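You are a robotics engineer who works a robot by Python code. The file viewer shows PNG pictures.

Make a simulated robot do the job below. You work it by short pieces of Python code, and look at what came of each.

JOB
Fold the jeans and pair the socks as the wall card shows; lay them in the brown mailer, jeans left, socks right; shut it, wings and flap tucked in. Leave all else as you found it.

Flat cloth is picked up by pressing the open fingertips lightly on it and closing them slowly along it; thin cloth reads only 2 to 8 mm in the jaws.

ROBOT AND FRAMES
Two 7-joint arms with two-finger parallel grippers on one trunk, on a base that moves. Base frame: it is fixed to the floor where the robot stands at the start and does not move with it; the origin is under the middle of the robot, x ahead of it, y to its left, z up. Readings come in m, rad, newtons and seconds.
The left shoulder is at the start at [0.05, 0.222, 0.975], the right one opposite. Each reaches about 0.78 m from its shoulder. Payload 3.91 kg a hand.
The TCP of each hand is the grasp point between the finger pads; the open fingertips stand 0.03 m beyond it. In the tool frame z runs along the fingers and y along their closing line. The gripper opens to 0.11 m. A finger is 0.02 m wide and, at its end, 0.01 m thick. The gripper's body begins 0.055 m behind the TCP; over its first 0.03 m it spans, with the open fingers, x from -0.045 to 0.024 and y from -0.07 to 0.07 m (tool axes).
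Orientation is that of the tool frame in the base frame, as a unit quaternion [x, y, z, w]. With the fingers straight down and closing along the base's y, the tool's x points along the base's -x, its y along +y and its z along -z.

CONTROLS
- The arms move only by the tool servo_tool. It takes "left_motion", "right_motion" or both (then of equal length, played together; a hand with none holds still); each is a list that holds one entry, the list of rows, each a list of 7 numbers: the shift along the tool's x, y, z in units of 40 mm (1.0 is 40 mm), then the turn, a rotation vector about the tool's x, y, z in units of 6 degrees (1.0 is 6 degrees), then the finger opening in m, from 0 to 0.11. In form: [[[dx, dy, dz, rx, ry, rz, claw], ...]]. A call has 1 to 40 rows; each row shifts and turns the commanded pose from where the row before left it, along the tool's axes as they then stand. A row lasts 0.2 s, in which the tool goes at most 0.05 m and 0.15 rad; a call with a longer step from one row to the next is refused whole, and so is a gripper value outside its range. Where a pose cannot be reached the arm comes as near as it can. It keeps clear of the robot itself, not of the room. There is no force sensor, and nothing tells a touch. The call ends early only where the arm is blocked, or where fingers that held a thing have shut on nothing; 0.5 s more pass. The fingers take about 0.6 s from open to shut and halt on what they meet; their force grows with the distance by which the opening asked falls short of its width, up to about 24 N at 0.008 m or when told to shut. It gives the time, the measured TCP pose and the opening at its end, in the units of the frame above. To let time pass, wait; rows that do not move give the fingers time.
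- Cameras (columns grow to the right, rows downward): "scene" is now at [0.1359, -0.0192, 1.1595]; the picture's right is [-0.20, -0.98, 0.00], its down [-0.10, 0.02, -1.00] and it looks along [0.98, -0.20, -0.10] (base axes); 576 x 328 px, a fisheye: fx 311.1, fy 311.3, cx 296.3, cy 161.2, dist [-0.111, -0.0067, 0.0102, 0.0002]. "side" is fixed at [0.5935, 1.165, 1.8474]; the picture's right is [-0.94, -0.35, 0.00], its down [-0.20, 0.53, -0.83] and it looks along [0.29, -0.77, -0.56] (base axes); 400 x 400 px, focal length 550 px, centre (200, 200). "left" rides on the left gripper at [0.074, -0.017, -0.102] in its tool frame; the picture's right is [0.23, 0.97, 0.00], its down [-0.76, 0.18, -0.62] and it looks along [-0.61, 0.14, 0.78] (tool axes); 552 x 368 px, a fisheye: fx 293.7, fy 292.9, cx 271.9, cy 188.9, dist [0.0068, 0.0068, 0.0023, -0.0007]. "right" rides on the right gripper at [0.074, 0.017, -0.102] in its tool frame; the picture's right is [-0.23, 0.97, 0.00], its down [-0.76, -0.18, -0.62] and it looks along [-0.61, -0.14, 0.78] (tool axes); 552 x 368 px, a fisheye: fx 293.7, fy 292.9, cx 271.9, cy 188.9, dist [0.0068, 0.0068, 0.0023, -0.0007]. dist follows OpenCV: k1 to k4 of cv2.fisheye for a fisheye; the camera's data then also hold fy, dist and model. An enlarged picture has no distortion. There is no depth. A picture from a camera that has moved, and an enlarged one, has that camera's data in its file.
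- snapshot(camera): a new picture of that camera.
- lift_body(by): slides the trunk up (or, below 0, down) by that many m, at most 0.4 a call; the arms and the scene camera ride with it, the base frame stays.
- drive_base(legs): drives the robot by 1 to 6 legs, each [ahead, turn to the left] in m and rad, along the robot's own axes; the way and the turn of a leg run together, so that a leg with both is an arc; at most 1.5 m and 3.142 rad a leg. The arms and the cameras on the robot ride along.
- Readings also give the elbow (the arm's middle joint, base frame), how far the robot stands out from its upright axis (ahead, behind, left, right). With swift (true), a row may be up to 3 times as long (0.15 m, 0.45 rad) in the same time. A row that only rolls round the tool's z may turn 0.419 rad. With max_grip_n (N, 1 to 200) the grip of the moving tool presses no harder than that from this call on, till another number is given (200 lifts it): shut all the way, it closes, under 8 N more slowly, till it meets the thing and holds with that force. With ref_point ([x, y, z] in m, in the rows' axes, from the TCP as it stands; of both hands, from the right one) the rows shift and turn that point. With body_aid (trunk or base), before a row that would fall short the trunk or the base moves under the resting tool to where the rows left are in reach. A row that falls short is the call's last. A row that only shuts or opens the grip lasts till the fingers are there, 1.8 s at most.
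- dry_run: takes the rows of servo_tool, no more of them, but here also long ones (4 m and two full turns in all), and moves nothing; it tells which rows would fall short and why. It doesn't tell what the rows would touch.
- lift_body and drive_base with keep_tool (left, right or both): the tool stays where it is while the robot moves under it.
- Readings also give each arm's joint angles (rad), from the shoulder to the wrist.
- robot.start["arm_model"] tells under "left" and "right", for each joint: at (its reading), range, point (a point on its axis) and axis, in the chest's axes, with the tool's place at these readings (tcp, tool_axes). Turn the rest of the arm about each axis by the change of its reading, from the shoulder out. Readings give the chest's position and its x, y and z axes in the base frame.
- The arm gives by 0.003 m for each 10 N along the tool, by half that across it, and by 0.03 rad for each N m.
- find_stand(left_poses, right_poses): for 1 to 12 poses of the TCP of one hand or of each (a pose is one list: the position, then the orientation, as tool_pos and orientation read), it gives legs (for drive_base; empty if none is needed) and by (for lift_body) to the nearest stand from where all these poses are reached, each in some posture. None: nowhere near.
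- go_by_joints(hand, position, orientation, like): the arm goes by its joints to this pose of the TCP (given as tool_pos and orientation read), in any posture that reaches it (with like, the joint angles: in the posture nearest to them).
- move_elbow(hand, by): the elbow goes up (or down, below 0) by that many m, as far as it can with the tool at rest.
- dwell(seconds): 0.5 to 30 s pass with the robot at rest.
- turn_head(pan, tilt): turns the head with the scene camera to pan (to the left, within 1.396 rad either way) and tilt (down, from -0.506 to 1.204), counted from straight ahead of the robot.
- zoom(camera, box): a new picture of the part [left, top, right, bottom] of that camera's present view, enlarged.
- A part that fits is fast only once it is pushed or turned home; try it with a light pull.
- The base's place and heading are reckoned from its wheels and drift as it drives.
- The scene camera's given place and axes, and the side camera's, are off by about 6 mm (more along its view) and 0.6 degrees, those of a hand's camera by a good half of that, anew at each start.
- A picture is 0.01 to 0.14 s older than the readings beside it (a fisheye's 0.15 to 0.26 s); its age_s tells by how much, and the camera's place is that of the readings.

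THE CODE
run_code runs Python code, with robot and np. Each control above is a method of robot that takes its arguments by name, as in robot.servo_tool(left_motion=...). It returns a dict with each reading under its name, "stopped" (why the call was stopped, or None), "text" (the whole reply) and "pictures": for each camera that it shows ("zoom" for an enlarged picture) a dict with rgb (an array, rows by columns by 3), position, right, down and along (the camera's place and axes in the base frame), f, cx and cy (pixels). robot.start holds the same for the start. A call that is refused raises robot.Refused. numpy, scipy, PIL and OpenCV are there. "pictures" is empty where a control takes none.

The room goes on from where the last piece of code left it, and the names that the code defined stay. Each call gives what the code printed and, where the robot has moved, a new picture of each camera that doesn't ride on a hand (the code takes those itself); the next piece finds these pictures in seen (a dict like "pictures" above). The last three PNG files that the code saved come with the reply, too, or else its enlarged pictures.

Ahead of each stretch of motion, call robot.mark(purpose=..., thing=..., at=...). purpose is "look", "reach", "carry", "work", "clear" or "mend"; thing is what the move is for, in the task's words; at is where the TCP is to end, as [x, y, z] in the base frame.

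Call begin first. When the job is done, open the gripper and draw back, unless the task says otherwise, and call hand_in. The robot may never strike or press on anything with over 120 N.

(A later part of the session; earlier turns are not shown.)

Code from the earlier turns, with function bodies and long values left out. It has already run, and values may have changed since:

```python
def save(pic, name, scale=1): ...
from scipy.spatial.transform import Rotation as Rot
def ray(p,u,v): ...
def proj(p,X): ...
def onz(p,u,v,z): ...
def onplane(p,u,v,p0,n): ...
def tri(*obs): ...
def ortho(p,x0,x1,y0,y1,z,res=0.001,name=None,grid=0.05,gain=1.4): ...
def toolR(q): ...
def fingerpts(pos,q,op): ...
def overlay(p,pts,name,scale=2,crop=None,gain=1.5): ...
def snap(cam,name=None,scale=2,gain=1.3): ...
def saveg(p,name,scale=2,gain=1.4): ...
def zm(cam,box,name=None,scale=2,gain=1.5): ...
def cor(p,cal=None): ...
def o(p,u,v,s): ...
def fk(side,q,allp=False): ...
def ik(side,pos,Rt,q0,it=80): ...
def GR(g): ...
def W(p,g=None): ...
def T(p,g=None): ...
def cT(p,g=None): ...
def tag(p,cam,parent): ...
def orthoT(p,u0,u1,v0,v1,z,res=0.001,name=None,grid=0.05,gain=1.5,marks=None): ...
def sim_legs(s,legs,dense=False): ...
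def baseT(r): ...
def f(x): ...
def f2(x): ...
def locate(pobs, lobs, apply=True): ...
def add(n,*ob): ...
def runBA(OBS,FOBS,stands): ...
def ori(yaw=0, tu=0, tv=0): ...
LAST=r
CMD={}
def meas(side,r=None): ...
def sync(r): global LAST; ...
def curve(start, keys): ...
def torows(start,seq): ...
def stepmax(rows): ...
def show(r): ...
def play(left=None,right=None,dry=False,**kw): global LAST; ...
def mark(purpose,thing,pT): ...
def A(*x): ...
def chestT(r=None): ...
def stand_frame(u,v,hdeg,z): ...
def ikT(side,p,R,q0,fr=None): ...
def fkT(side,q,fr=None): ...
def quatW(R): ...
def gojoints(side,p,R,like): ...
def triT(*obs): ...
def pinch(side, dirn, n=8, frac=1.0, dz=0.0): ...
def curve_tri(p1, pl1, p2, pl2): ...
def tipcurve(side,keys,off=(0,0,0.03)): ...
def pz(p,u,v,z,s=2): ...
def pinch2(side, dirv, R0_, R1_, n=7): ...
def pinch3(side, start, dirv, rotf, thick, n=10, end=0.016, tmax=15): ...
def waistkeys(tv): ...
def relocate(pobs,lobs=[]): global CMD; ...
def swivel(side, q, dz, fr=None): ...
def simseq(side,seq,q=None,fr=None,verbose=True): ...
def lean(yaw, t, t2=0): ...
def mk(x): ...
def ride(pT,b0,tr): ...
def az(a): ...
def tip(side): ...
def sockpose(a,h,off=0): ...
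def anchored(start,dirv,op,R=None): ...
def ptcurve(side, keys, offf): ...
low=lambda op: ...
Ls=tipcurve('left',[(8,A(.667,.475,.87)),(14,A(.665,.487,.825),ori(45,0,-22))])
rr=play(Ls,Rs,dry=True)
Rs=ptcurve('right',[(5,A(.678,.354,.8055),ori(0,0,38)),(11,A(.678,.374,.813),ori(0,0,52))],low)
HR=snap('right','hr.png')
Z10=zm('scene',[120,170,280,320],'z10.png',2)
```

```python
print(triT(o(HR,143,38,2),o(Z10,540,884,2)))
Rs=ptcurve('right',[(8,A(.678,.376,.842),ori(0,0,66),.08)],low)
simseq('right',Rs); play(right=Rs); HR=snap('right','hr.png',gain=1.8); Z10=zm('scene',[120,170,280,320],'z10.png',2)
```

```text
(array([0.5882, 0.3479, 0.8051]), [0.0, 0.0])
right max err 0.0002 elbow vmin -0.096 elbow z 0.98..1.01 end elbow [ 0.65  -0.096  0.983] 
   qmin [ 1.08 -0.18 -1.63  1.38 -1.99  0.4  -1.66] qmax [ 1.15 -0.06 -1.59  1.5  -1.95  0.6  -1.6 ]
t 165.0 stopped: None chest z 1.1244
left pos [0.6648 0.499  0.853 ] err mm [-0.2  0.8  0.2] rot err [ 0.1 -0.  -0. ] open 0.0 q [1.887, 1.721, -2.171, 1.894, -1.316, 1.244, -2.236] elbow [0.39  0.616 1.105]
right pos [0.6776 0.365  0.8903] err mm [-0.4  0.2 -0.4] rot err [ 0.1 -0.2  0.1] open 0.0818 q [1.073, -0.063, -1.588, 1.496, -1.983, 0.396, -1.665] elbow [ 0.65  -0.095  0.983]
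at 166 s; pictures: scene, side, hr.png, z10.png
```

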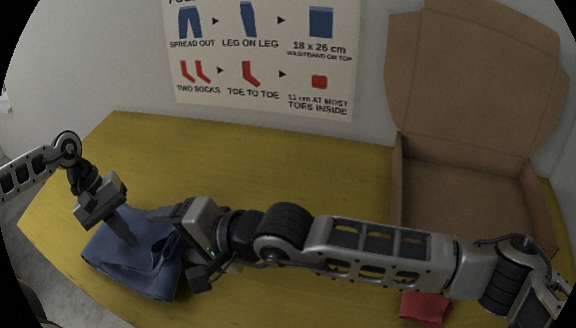

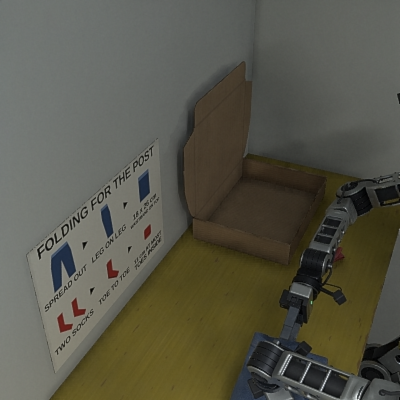

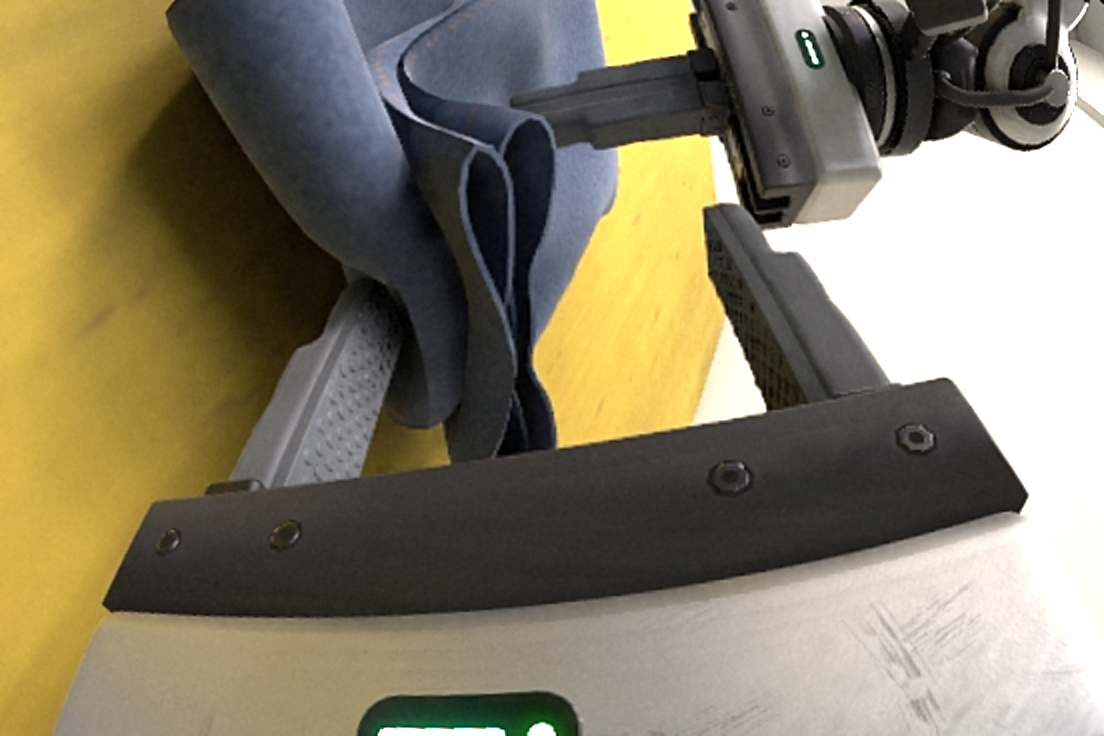

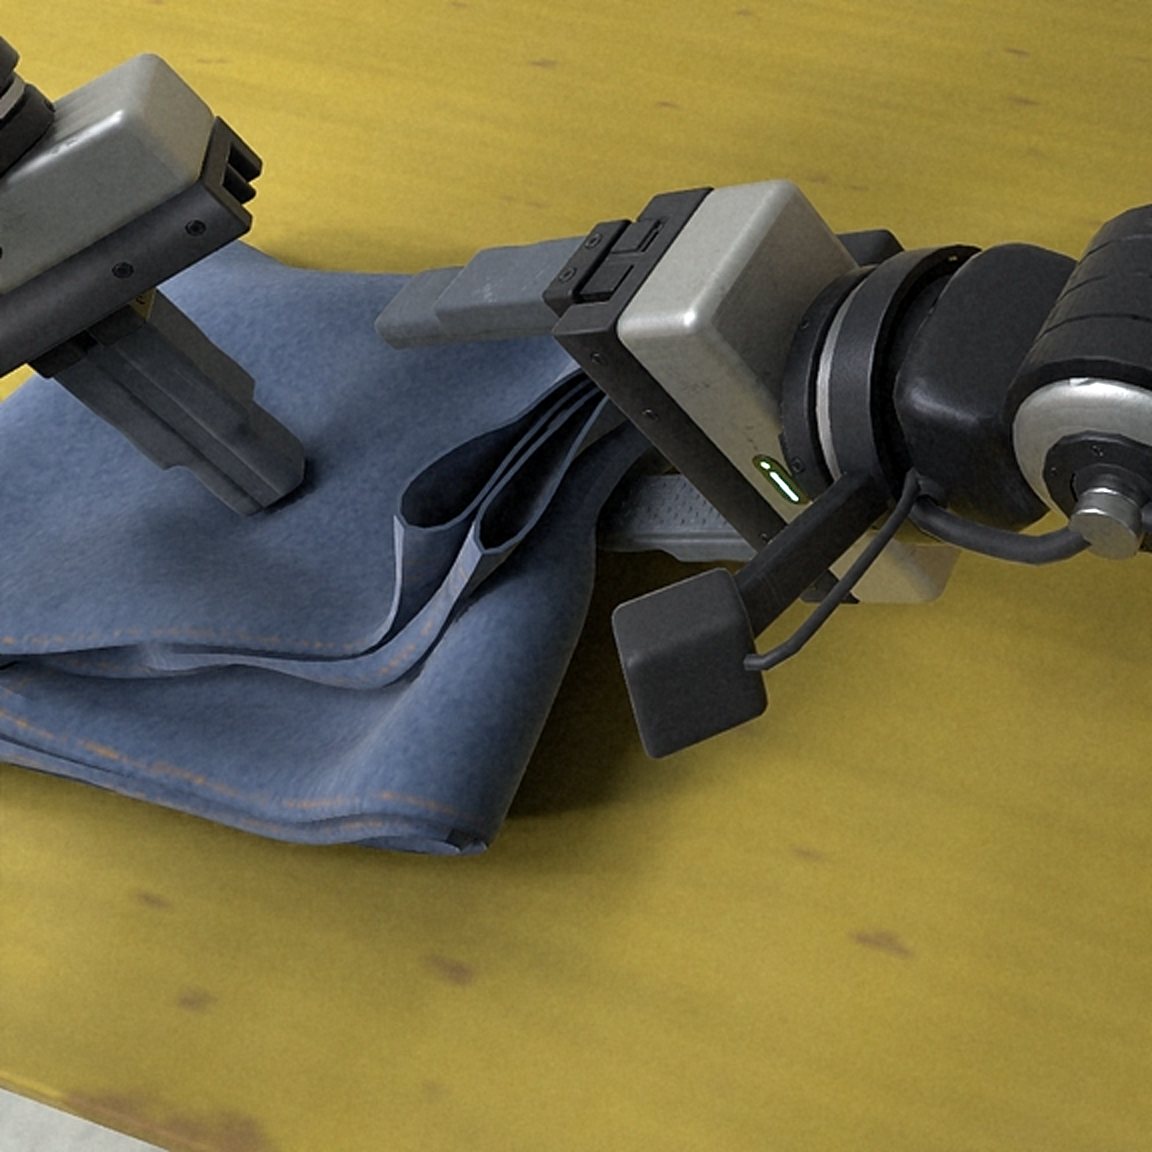

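```python
Rs=ptcurve('right',[(3,A(.678,.378,.830),ori(0,0,58)),(7,A(.678,.390,.812),ori(0,0,45),.075)],low)
simseq('right',Rs); play(right=Rs); HR=snap('right','hr.png',gain=1.8); Z10=zm('scene',[120,170,280,320],'z10.png',2)
```

```text
right max err 0.0002 elbow vmin -0.092 elbow z 0.99..1.02 end elbow [ 0.65  -0.025  1.021] 
   qmin [ 1.08 -0.31 -1.64  1.24 -1.99  0.42 -1.65] qmax [ 1.19 -0.07 -1.59  1.49 -1.89  0.72 -1.6 ]
t 167.8 stopped: None chest z 1.1244
left pos [0.6647 0.499  0.853 ] err mm [-0.3  0.8  0.2] rot err [ 0.1 -0.1 -0. ] open 0.0 q [1.887, 1.721, -2.171, 1.894, -1.318, 1.244, -2.236] elbow [0.39  0.616 1.105]
right pos [0.6775 0.3952 0.8607] err mm [-0.5 -0.1  1. ] rot err [-0.3  0.2  0.2] open 0.0759 q [1.199, -0.309, -1.639, 1.236, -1.878, 0.723, -1.627] elbow [ 0.651 -0.025  1.022]
at 168 s; pictures: scene, side, hr.png, z10.png
```

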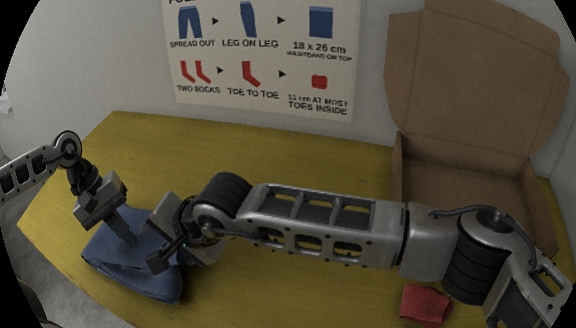

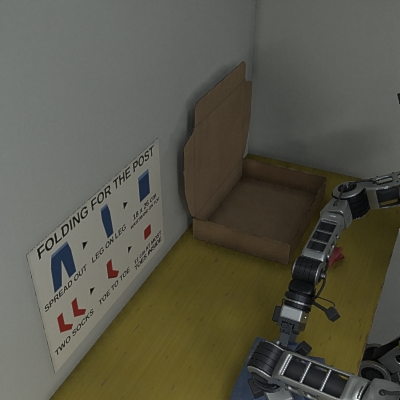

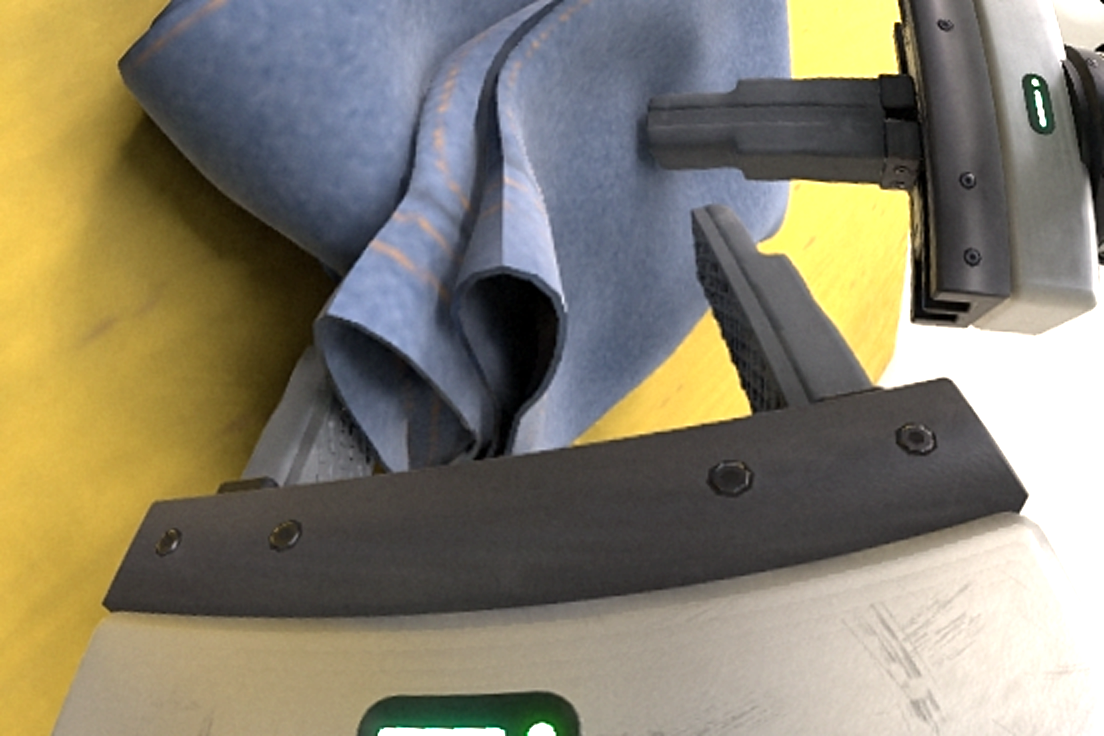

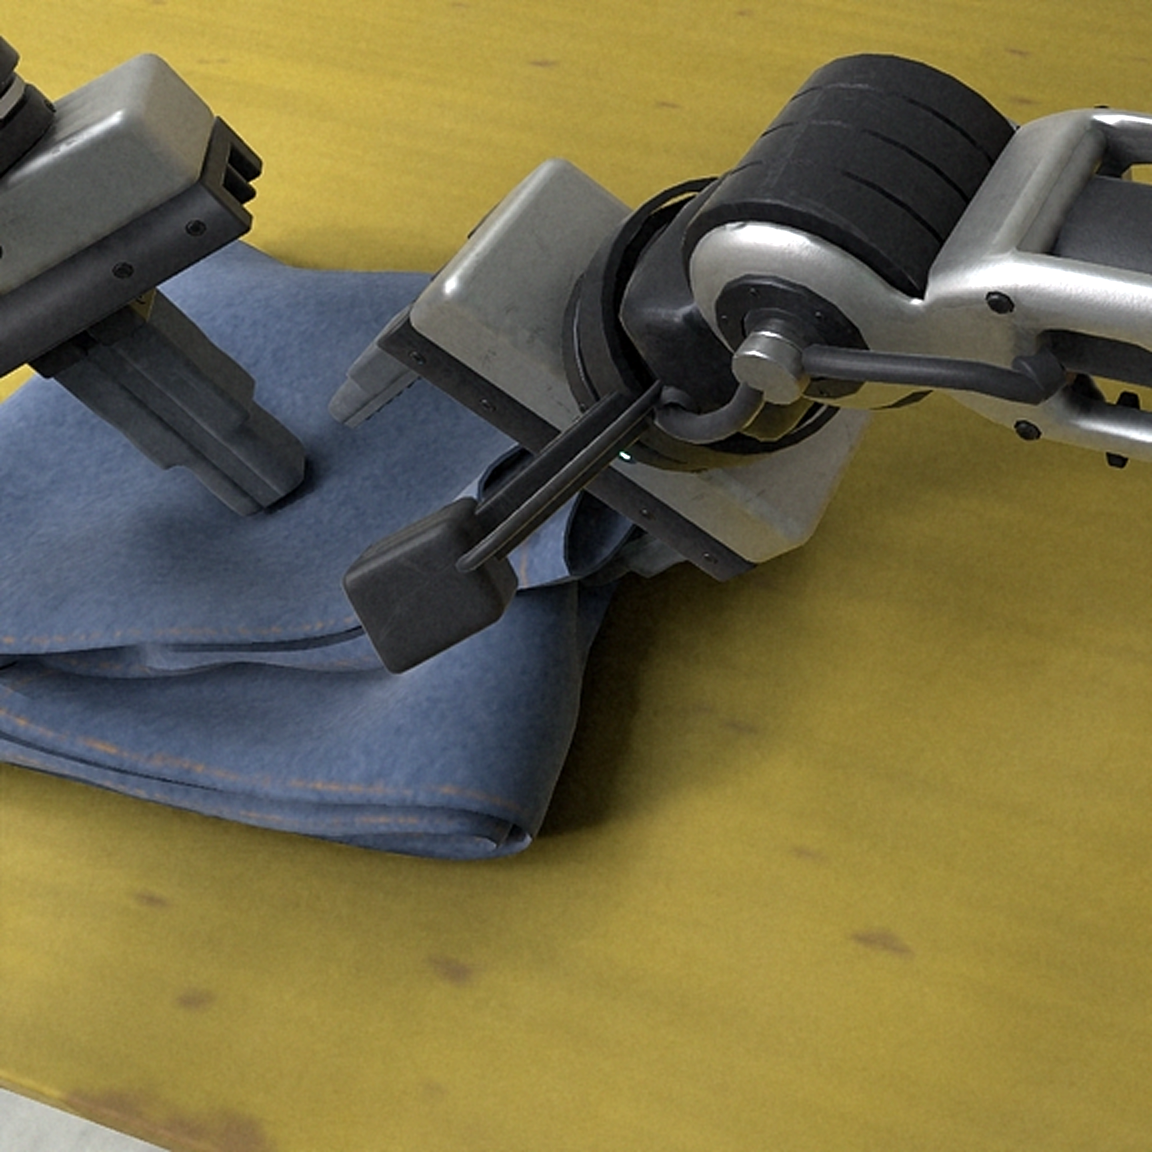

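```python
Rs=ptcurve('right',[(4,A(.668,.385,.822),ori(0,0,58)),(12,A(.618,.385,.822),ori(0,0,64),.08)],low)
simseq('right',Rs); play(right=Rs); HR=snap('right','hr.png',gain=1.8); Z10=zm('scene',[120,170,280,320],'z10.png',2)
```

```text
right max err 0.0002 elbow vmin -0.084 elbow z 0.95..1.02 end elbow [ 0.627 -0.084  0.95 ] 
   qmin [ 0.94 -0.28 -1.64  1.27 -2.36  0.49 -1.61] qmax [ 1.19 -0.1  -1.6   1.6  -1.91  0.69 -1.4 ]
t 172.5 stopped: None chest z 1.1244
left pos [0.6647 0.4991 0.853 ] err mm [-0.3  0.9  0.2] rot err [ 0.1 -0.  -0. ] open 0.0 q [1.887, 1.721, -2.171, 1.894, -1.316, 1.246, -2.236] elbow [0.39  0.616 1.105]
right pos [0.6176 0.3756 0.87  ] err mm [-0.4 -0.  -1.1] rot err [-0.3  0.   0. ] open 0.0792 q [0.932, -0.101, -1.593, 1.6, -2.36, 0.525, -1.4] elbow [ 0.626 -0.083  0.949]
at 173 s; pictures: scene, side, hr.png, z10.png
```

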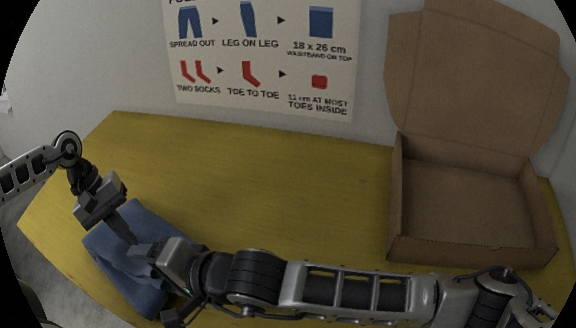

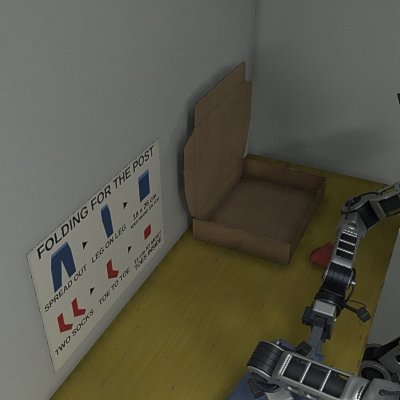

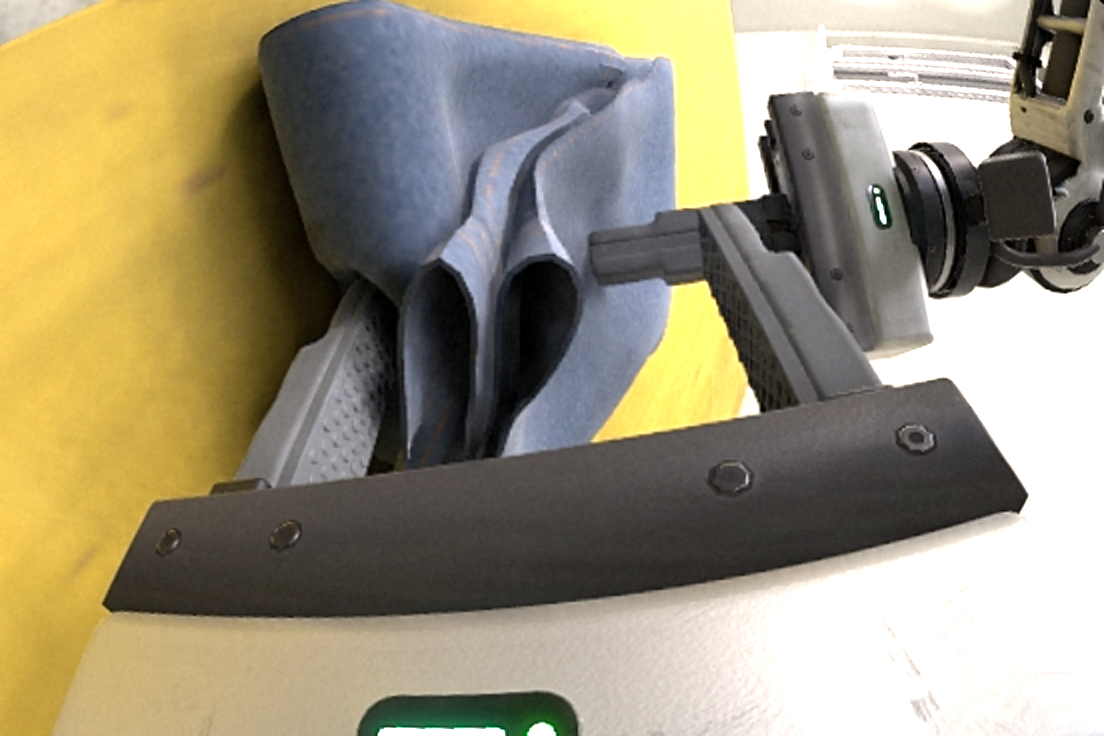

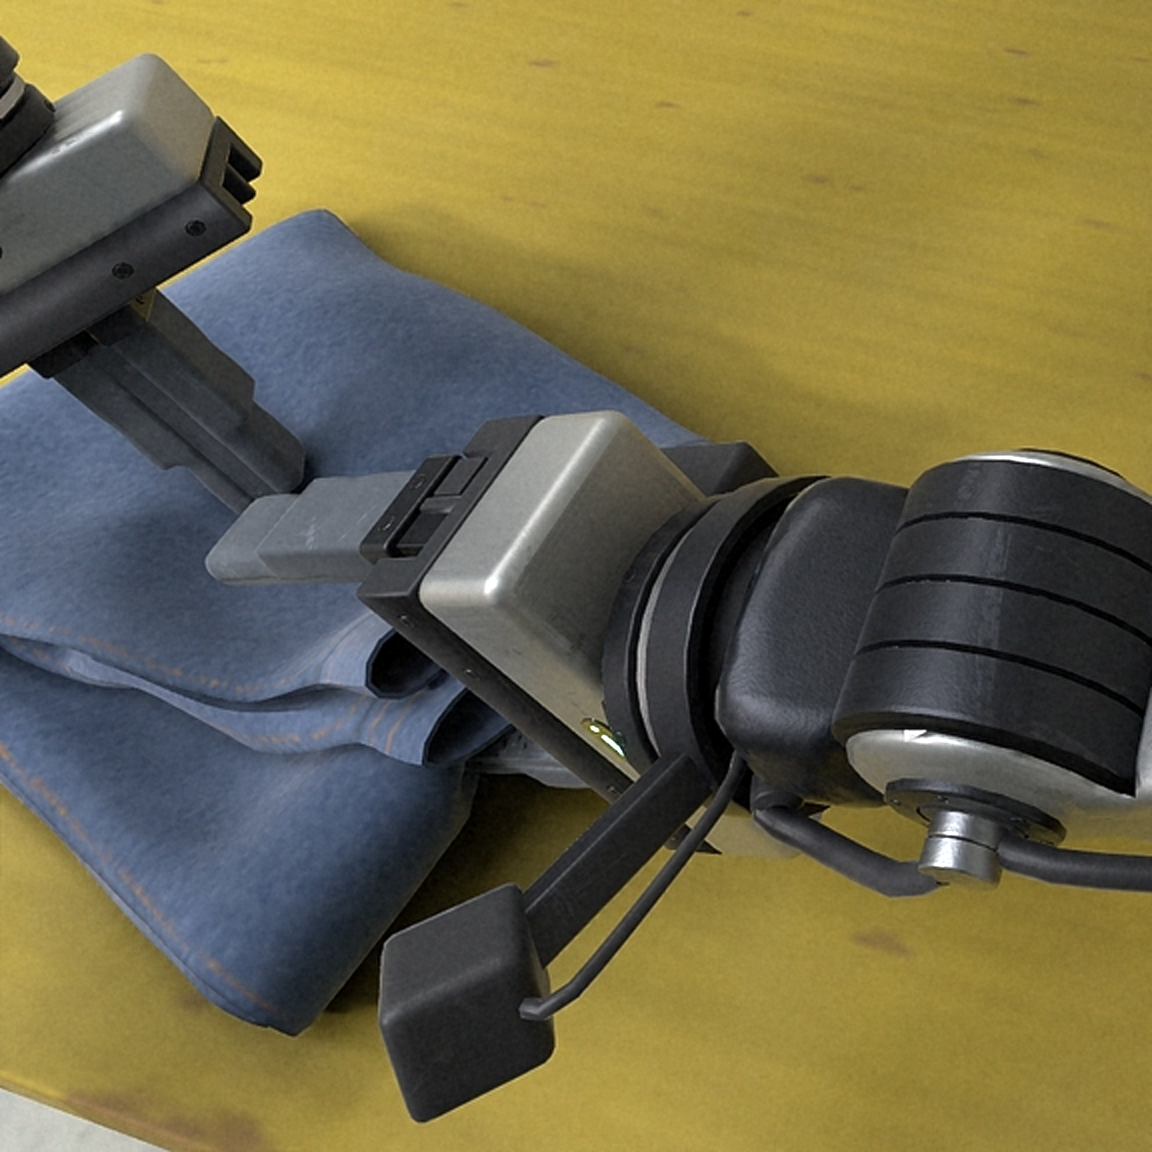

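```python
import inspect
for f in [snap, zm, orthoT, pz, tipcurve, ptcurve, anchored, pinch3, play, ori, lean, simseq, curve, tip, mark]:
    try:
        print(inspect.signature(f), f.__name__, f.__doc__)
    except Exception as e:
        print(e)
ps=snap('scene','s.png',2)
pd=snap('side','d.png',2)
pl=snap('left','l.png',2)
```

```text
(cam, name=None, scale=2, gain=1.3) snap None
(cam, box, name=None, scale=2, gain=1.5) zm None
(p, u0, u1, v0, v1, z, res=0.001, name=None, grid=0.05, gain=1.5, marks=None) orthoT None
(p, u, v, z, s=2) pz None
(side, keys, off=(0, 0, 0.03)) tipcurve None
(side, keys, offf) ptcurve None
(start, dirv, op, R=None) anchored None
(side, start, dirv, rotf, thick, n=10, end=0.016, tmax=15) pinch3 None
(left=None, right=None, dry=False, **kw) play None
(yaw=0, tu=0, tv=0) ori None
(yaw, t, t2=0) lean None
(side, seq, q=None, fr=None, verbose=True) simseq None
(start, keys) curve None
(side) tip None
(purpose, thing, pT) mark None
at 174 s; pictures: s.png, d.png, l.png
```

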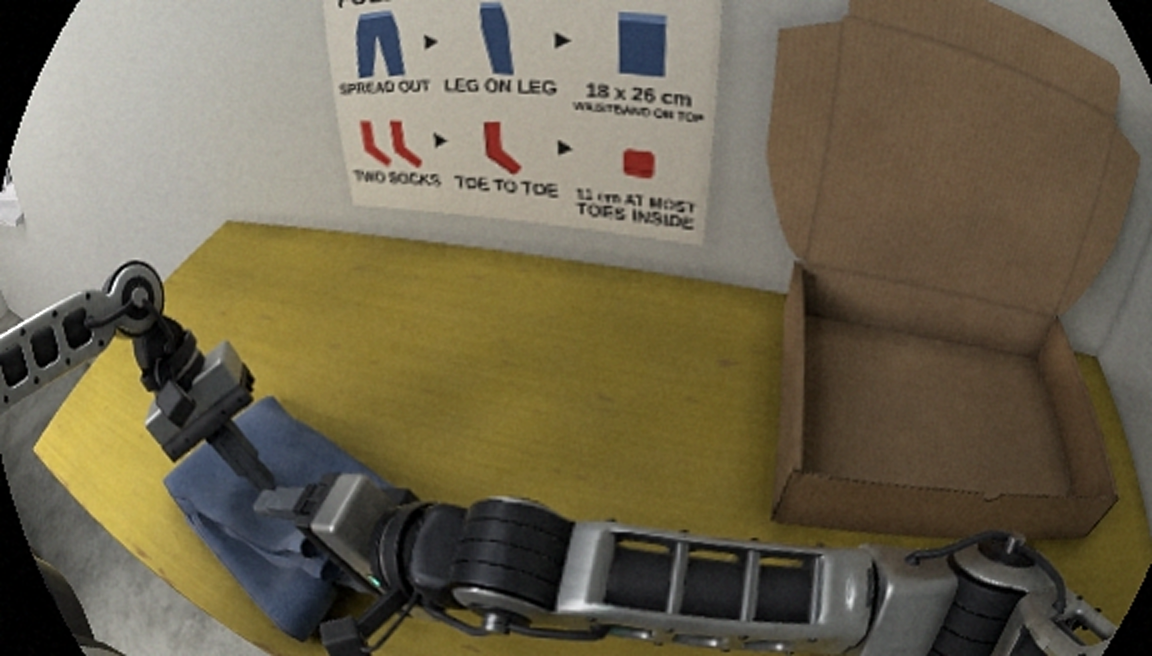

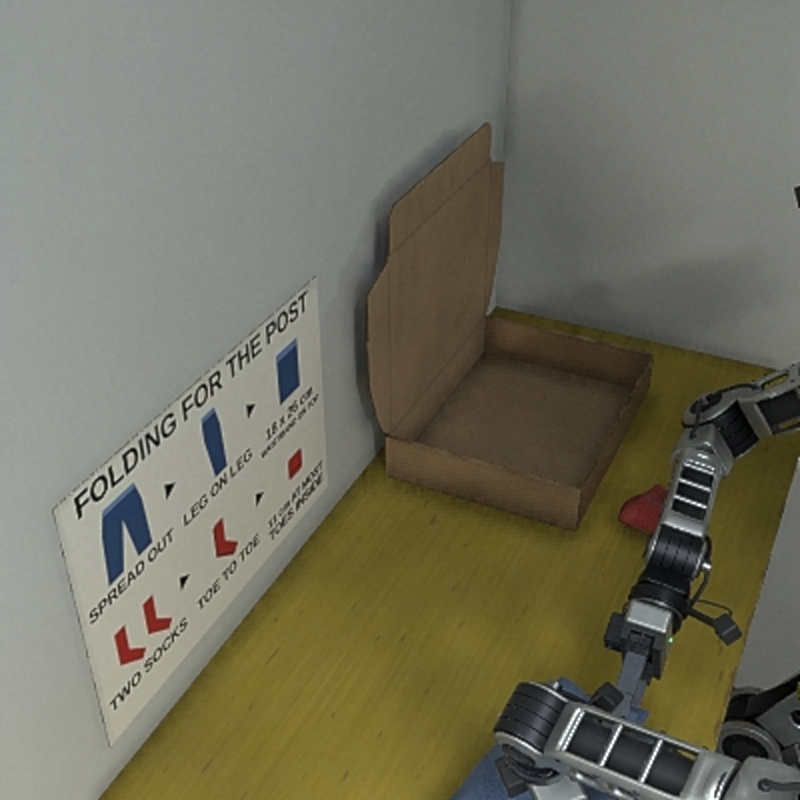

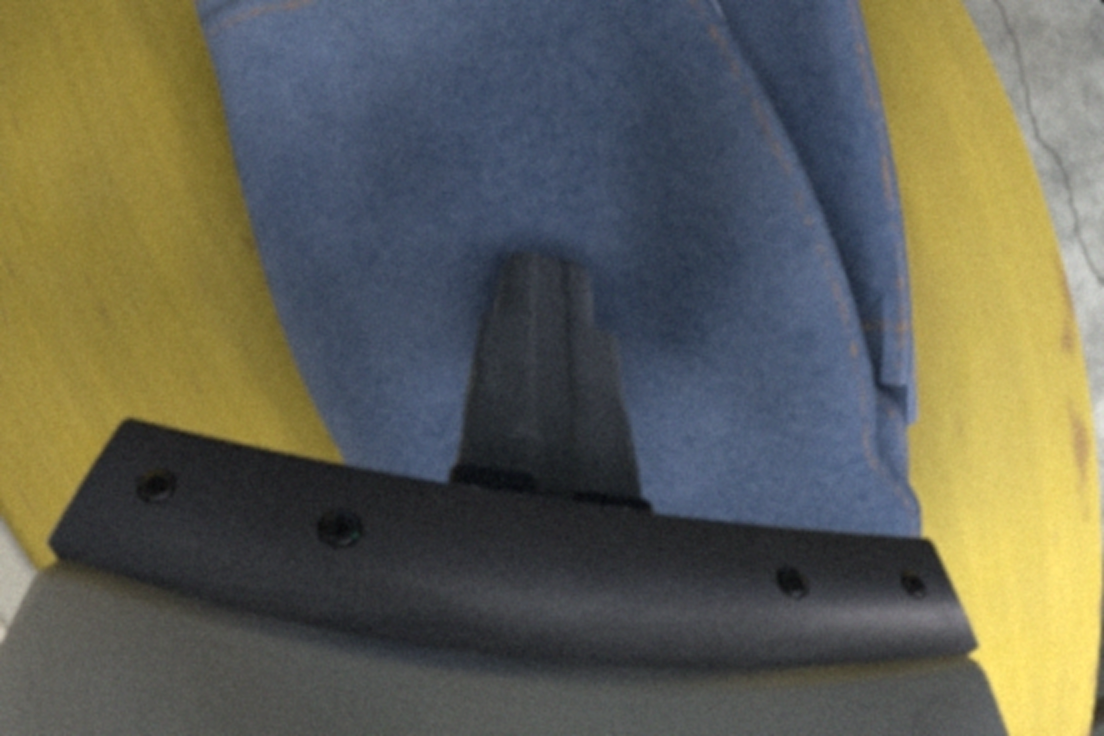

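```python
pr=snap('right','r.png',2)
z1=zm('scene',[60,180,220,328],'z1.png',2)
orthoT(ps,0.45,0.85,0.25,0.7,0.82,0.0005,'o.png')
print(CMD['left'],CMD['right'])
print(tip('left'),tip('right'))
```

```text
(array([0.665 , 0.4982, 0.8528]), Rotation.from_matrix(array([[-0.7071, -0.7071,  0.    ],
                            [-0.6556,  0.6556, -0.3746],
                            [ 0.2649, -0.2649, -0.9272]])), 0.0) (array([0.618 , 0.3756, 0.8711]), Rotation.from_matrix(array([[-1.    ,  0.    ,  0.    ],
                            [ 0.    ,  0.4384,  0.8988],
                            [ 0.    ,  0.8988, -0.4384]])), 0.08)
[0.665 0.487 0.825] [0.618  0.4025 0.858 ]
at 174 s; pictures: r.png, z1.png, o.png
```

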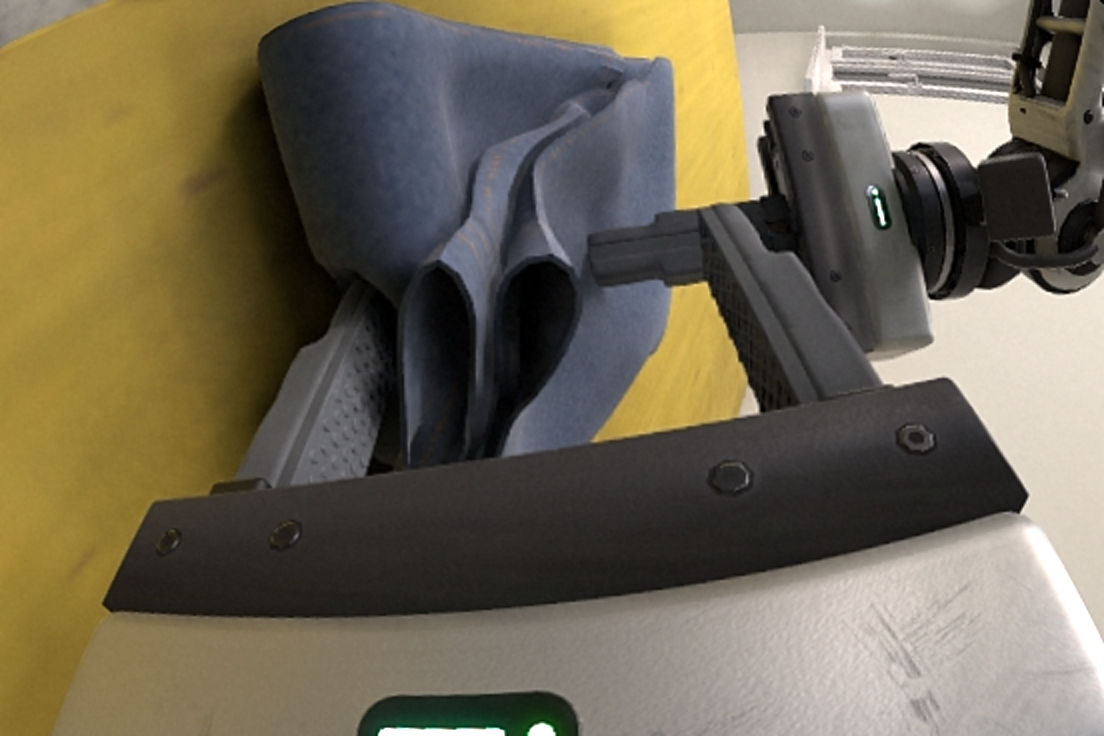

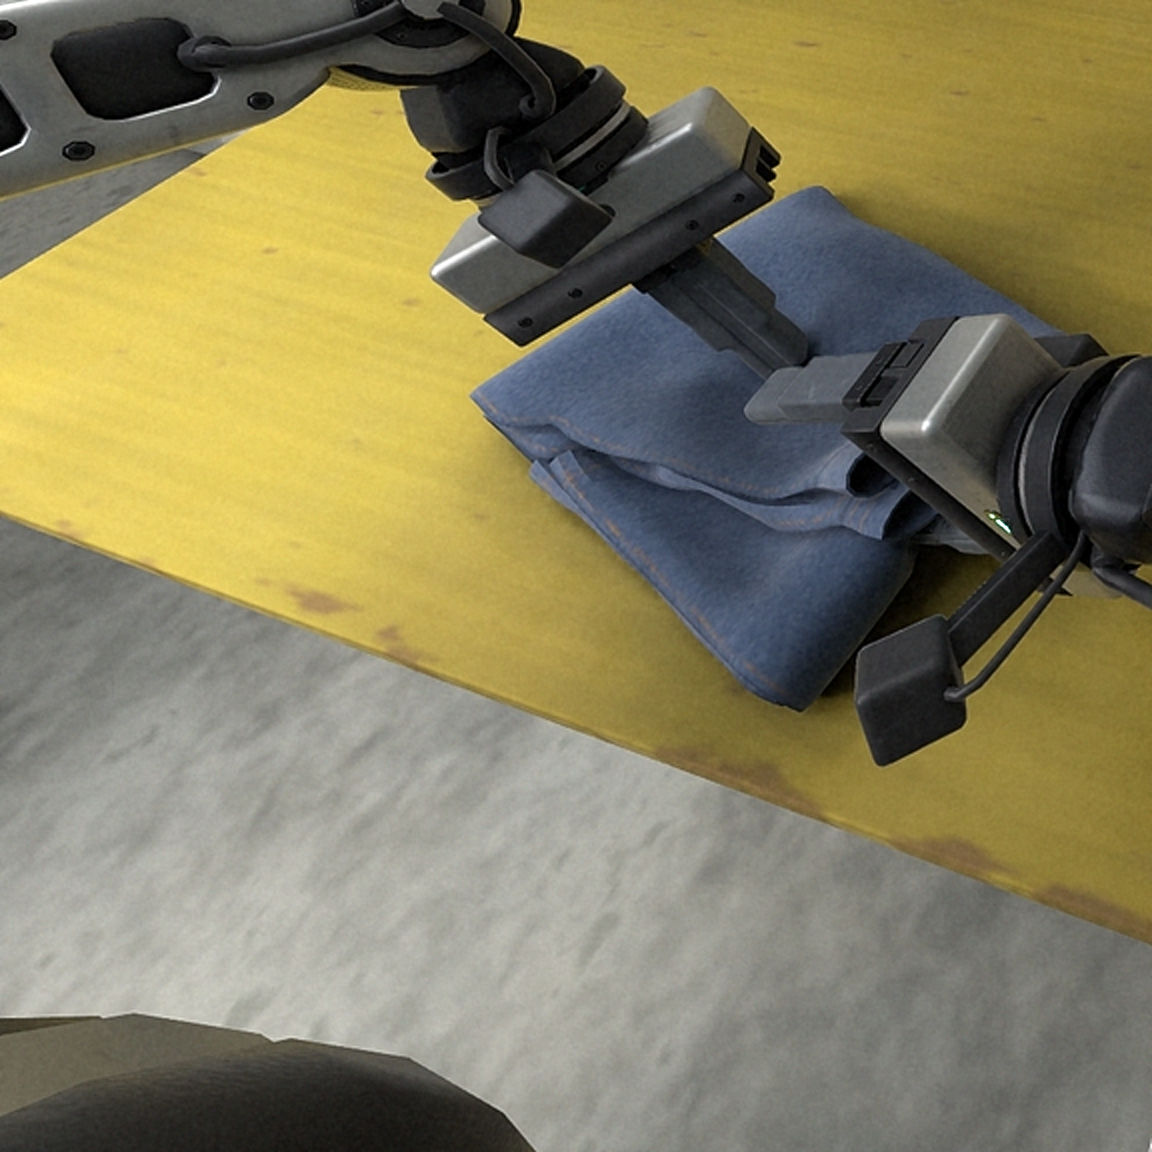

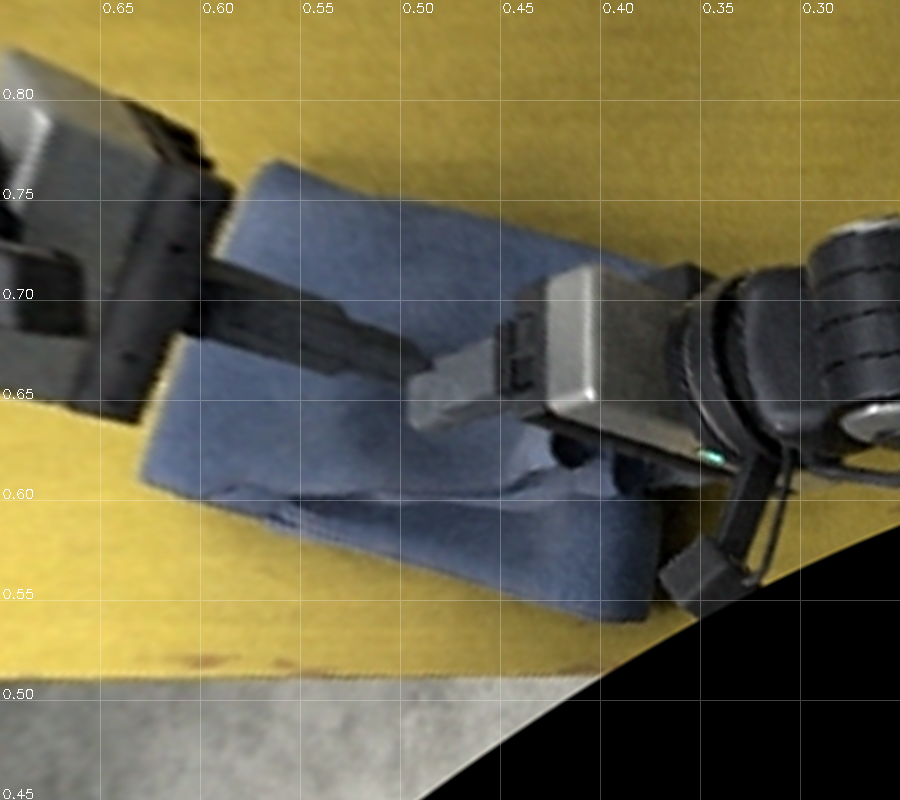

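```python
def gp(psi,t,roll=0):
    ps_,tt=np.radians(psi),np.radians(t)
    z=A(np.sin(tt)*np.cos(ps_),np.sin(tt)*np.sin(ps_),-np.cos(tt)); y=A(np.cos(tt)*np.cos(ps_),np.cos(tt)*np.sin(ps_),np.sin(tt))
    return Rot.from_matrix(np.c_[np.cross(y,z),y,z])*Rot.from_euler('z',roll,degrees=True)
def tcp_of(tp,R): return A(*tp)-R.apply([0,0,0.03])
def lin(p0,R0,p1,R1,n):
    rv=(R0.inv()*R1).as_rotvec()
    return [(p0+(p1-p0)*k/n,R0*Rot.from_rotvec(rv*k/n),0.1) for k in range(1,n+1)]
b0=A(0.347,0.101,-2.1)
def ride(p,R,b0,b1):
    d=Rot.from_euler('z',b1[2]-b0[2],degrees=True)
    return d.apply(p-A(b0[0],b0[1],0))+A(b1[0],b1[1],0), d*R
def arc(b,s,turn):
    h0=np.radians(b[2]); a=np.radians(turn)
    c=s*(np.sinc(a/2/np.pi))
    return A(b[0]+c*np.cos(h0+a/2),b[1]+c*np.sin(h0+a/2),b[2]+turn)
q0=np.array(LAST['right_joint angles'])
for (s,turn,psi,vg,t) in [(-0.22,25,25,0.37,75),(-0.22,25,35,0.37,75),(-0.22,35,25,0.37,75),(-0.2,20,30,0.35,70),(-0.22,25,15,0.33,75)]:
    b1=arc(b0,s,turn); fr=stand_frame(*b1,1.125)
    p,R=ride(CMD['right'][0],CMD['right'][1],b0,b1)
    Rg=gp(psi,t); pg=tcp_of((0.51,vg,0.81),Rg)
    pre=pg-0.08*az(psi)
    print('stand',b1.round(3),'psi',psi,'vg',vg)
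    seq=lin(p,R,pre,Rg,10)+lin(pre,Rg,pg,Rg,4)
    out=simseq('right',seq,q0,fr)
print(type(out), [type(x) for x in out] if isinstance(out,tuple) else np.shape(out))
print([ (j['range']) for j in robot.start['arm_model']['right']['joints']] if 'joints' in robot.start['arm_model']['right'] else robot.start['arm_model']['right'])
```

```text
stand [ 0.132  0.062 22.9  ] psi 25 vg 0.37
right max err 0.0927 elbow vmin -0.063 elbow z 0.84..0.91 end elbow [ 0.181 -0.033  0.854] 
   qmin [-0.53 -0.37 -1.51  1.46 -2.83 -0.29 -2.48] qmax [ 0.77 -0.05 -0.48  1.79 -2.68  0.87 -1.25]
stand [ 0.132  0.062 22.9  ] psi 35 vg 0.37
right max err 0.0669 elbow vmin -0.063 elbow z 0.85..0.92 end elbow [ 0.184 -0.031  0.853] 
   qmin [-0.53 -0.37 -1.52  1.52 -2.83 -0.09 -2.48] qmax [ 0.79 -0.02 -0.47  1.83 -2.64  0.89 -1.26]
stand [ 0.138  0.043 32.9  ] psi 25 vg 0.37
right max err 0.0988 elbow vmin -0.086 elbow z 0.84..0.91 end elbow [ 0.203 -0.043  0.853] 
   qmin [-0.54 -0.37 -1.5   1.5  -2.83 -0.35 -2.49] qmax [ 0.76 -0.03 -0.36  1.83 -2.7   0.88 -1.23]
stand [ 0.15   0.074 17.9  ] psi 30 vg 0.35
right max err 0.0802 elbow vmin -0.058 elbow z 0.86..0.92 end elbow [ 0.158 -0.034  0.861] 
   qmin [-0.68 -0.37 -1.52  1.61 -2.83 -0.1  -2.52] qmax [ 0.78 -0.05 -0.52  1.86 -2.65  0.9  -1.25]
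stand [ 0.132  0.062 22.9  ] psi 15 vg 0.33
right max err 0.1044 elbow vmin -0.071 elbow z 0.84..0.91 end elbow [ 0.153 -0.045  0.86 ] 
   qmin [-0.62 -0.37 -1.5   1.52 -2.83 -0.45 -2.53] qmax [ 0.75 -0.04 -0.46  1.82 -2.72  0.88 -1.23]
<class 'numpy.ndarray'> (7,)
{'at': [-0.48677, 2.33961, 0.94771, 1.74795, -0.858, 1.70274, -2.38237], 'range': [[-1.15192, 2.96706], [-0.40143, 2.56563], [-2.56563, 2.56563], [0.03491, 2.51327], [-2.86234, 2.86234], [-2.00713, 2.00713], [-3.00197, 3.00197]], 'point': [[0.05, -0.1578, 0.0], [0.05, -0.2222, 0.0], [0.079, -0.2864, 0.0549], [0.1626, -0.4249, 0.1877], [0.238, -0.3741, 0.2128], [0.3788, -0.2405, 0.2384], [0.3788, -0.2405, 0.1834]], 'axis': [[0.0, -1.0, 0.0], [-0.8839, 0.0, 0.4678], [0.3252, -0.7188, 0.6145], [-0.5216, 0.4057, 0.7506], [0.7191, 0.6825, 0.1309], [-0.6885, 0.7253, 0.0008], [-0.0011, 0.0001, -1.0]], 'slides': [False, False, False, False, False, False, False], 'tcp': [0.3786, -0.2404, 0.0484], 'tool_axes': [[-1.0, -0.0002, 0.0011], [-0.0002, 1.0, 0.0001], [-0.0011, 0.0001, -1.0]]}
at 174 s; pictures: none, as the robot has not moved
```

```python
RNG={s:np.array(robot.start['arm_model'][s]['range']) for s in('left','right')}
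rs=np.random.RandomState(0)
def allik(side,p,R,fr=None,n=40,show=True):
    sols=[]
    for i in range(n):
        q=RNG[side][:,0]+rs.rand(7)*(RNG[side][:,1]-RNG[side][:,0])
        r=ikT(side,p,R,q,fr)
        q,e=r[0],r[1]
        if np.max(np.abs(e))<0.002:
            m=np.min(np.minimum(q-RNG[side][:,0],RNG[side][:,1]-q))
            sols.append((m,q))
    sols.sort(key=lambda x:-x[0])
    if show:
        kept=[]
        for m,q in sols:
            if all(np.abs(q-k).max()>0.7 for k in kept):
                kept.append(q); f=fkT(side,q,fr)
                print('  m %.2f'%m,q.round(2),'elbow',np.round(f[2],3))
    return sols
print(ikT('right',CMD['right'][0],CMD['right'][1],q0))
print(fkT('right',q0))
b1=arc(b0,-0.22,25); fr=stand_frame(*b1,1.125)
for psi,t,roll in [(25,75,0),(25,55,0),(25,75,180)]:
    Rg=gp(psi,t,roll); pg=tcp_of((0.51,0.37,0.81),Rg)
    print(psi,t,roll); allik('right',pg,Rg,fr)
```

```text
(array([ 0.9322, -0.1   , -1.592 ,  1.6009, -2.3575,  0.5207, -1.4012]), np.float64(1.5041339645130482e-05))
(array([0.618 , 0.3755, 0.87  ]), Rotation.from_matrix(array([[-1.    , -0.0011,  0.0014],
                            [ 0.0007,  0.4427,  0.8967],
                            [-0.0016,  0.8967, -0.4427]])), array([[ 0.3908, -0.0612,  1.1244],
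       [ 0.3887, -0.1255,  1.1244],
       [ 0.4603, -0.1189,  1.0714],
       [ 0.626 , -0.0834,  0.9486],
       [ 0.6343,  0.0103,  0.9423],
       [ 0.6177,  0.2051,  0.954 ],
       [ 0.6178,  0.2544,  0.9297]]))
25 75 0
  m 0.24 [ 0.57 -0.16 -1.46  1.35  2.39  1.42 -0.05] elbow [[ 0.24  -0.064  1.125]
 [ 0.265 -0.124  1.125]
 [ 0.303 -0.092  1.051]
 [ 0.386 -0.     0.882]
 [ 0.371  0.092  0.866]
 [ 0.317  0.28   0.867]
 [ 0.366  0.303  0.853]]
  m 0.17 [ 1.04 -0.23 -1.98  1.35 -0.18 -1.63 -2.77] elbow [[ 0.24  -0.064  1.125]
 [ 0.265 -0.124  1.125]
 [ 0.326 -0.076  1.081]
 [ 0.454  0.049  0.972]
 [ 0.422  0.128  0.933]
 [ 0.317  0.28   0.867]
 [ 0.366  0.303  0.853]]
  m 0.13 [ 0.22 -0.27 -1.06  1.35 -1.15 -1.11  2.87] elbow [[ 0.24  -0.064  1.125]
 [ 0.265 -0.124  1.125]
 [ 0.273 -0.094  1.041]
 [ 0.293 -0.007  0.852]
 [ 0.302  0.086  0.843]
 [ 0.317  0.28   0.867]
 [ 0.366  0.303  0.853]]
25 55 0
  m 0.16 [ 1.22 -0.2  -1.89  1.45  0.3  -1.53 -2.84] elbow [[ 0.24  -0.064  1.125]
 [ 0.265 -0.124  1.125]
 [ 0.334 -0.075  1.095]
 [ 0.481  0.052  1.019]
 [ 0.45   0.136  0.989]
 [ 0.347  0.294  0.936]
 [ 0.387  0.313  0.905]]
  m 0.12 [ 0.39 -0.28 -1.06  1.45  2.52  1.39 -0.52] elbow [[ 0.24  -0.064  1.125]
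 [ 0.265 -0.124  1.125]
 [ 0.285 -0.088  1.046]
 [ 0.333  0.013  0.869]
 [ 0.34   0.107  0.878]
 [ 0.347  0.294  0.936]
 [ 0.387  0.313  0.905]]
  m 0.03 [ 0.25 -0.37 -0.92  1.45 -0.77 -1.28  2.48] elbow [[ 0.24  -0.064  1.125]
 [ 0.265 -0.124  1.125]
 [ 0.271 -0.086  1.044]
 [ 0.289  0.02   0.865]
 [ 0.308  0.112  0.875]
 [ 0.347  0.294  0.936]
 [ 0.387  0.313  0.904]]
25 75 180
  m 0.24 [ 0.54 -0.16 -1.43  1.35 -0.79 -1.4  -0.07] elbow [[ 0.24  -0.064  1.125]
 [ 0.265 -0.124  1.125]
 [ 0.301 -0.092  1.05 ]
 [ 0.379 -0.002  0.878]
 [ 0.366  0.091  0.863]
 [ 0.317  0.28   0.867]
 [ 0.366  0.303  0.853]]
  m 0.08 [ 0.13 -0.32 -0.96  1.35  1.89  1.02  2.82] elbow [[ 0.24  -0.064  1.125]
 [ 0.265 -0.124  1.125]
 [ 0.264 -0.093  1.041]
 [ 0.266 -0.003  0.852]
 [ 0.282  0.089  0.843]
 [ 0.317  0.28   0.867]
 [ 0.366  0.303  0.853]]
  m 0.06 [ 0.87 -0.18 -1.79  1.35  2.74  1.58 -2.94] elbow [[ 0.24  -0.064  1.125]
 [ 0.265 -0.124  1.125]
 [ 0.321 -0.083  1.068]
 [ 0.438  0.027  0.934]
 [ 0.41   0.112  0.905]
 [ 0.317  0.28   0.867]
 [ 0.366  0.303  0.853]]
at 174 s; pictures: none, as the robot has not moved
```

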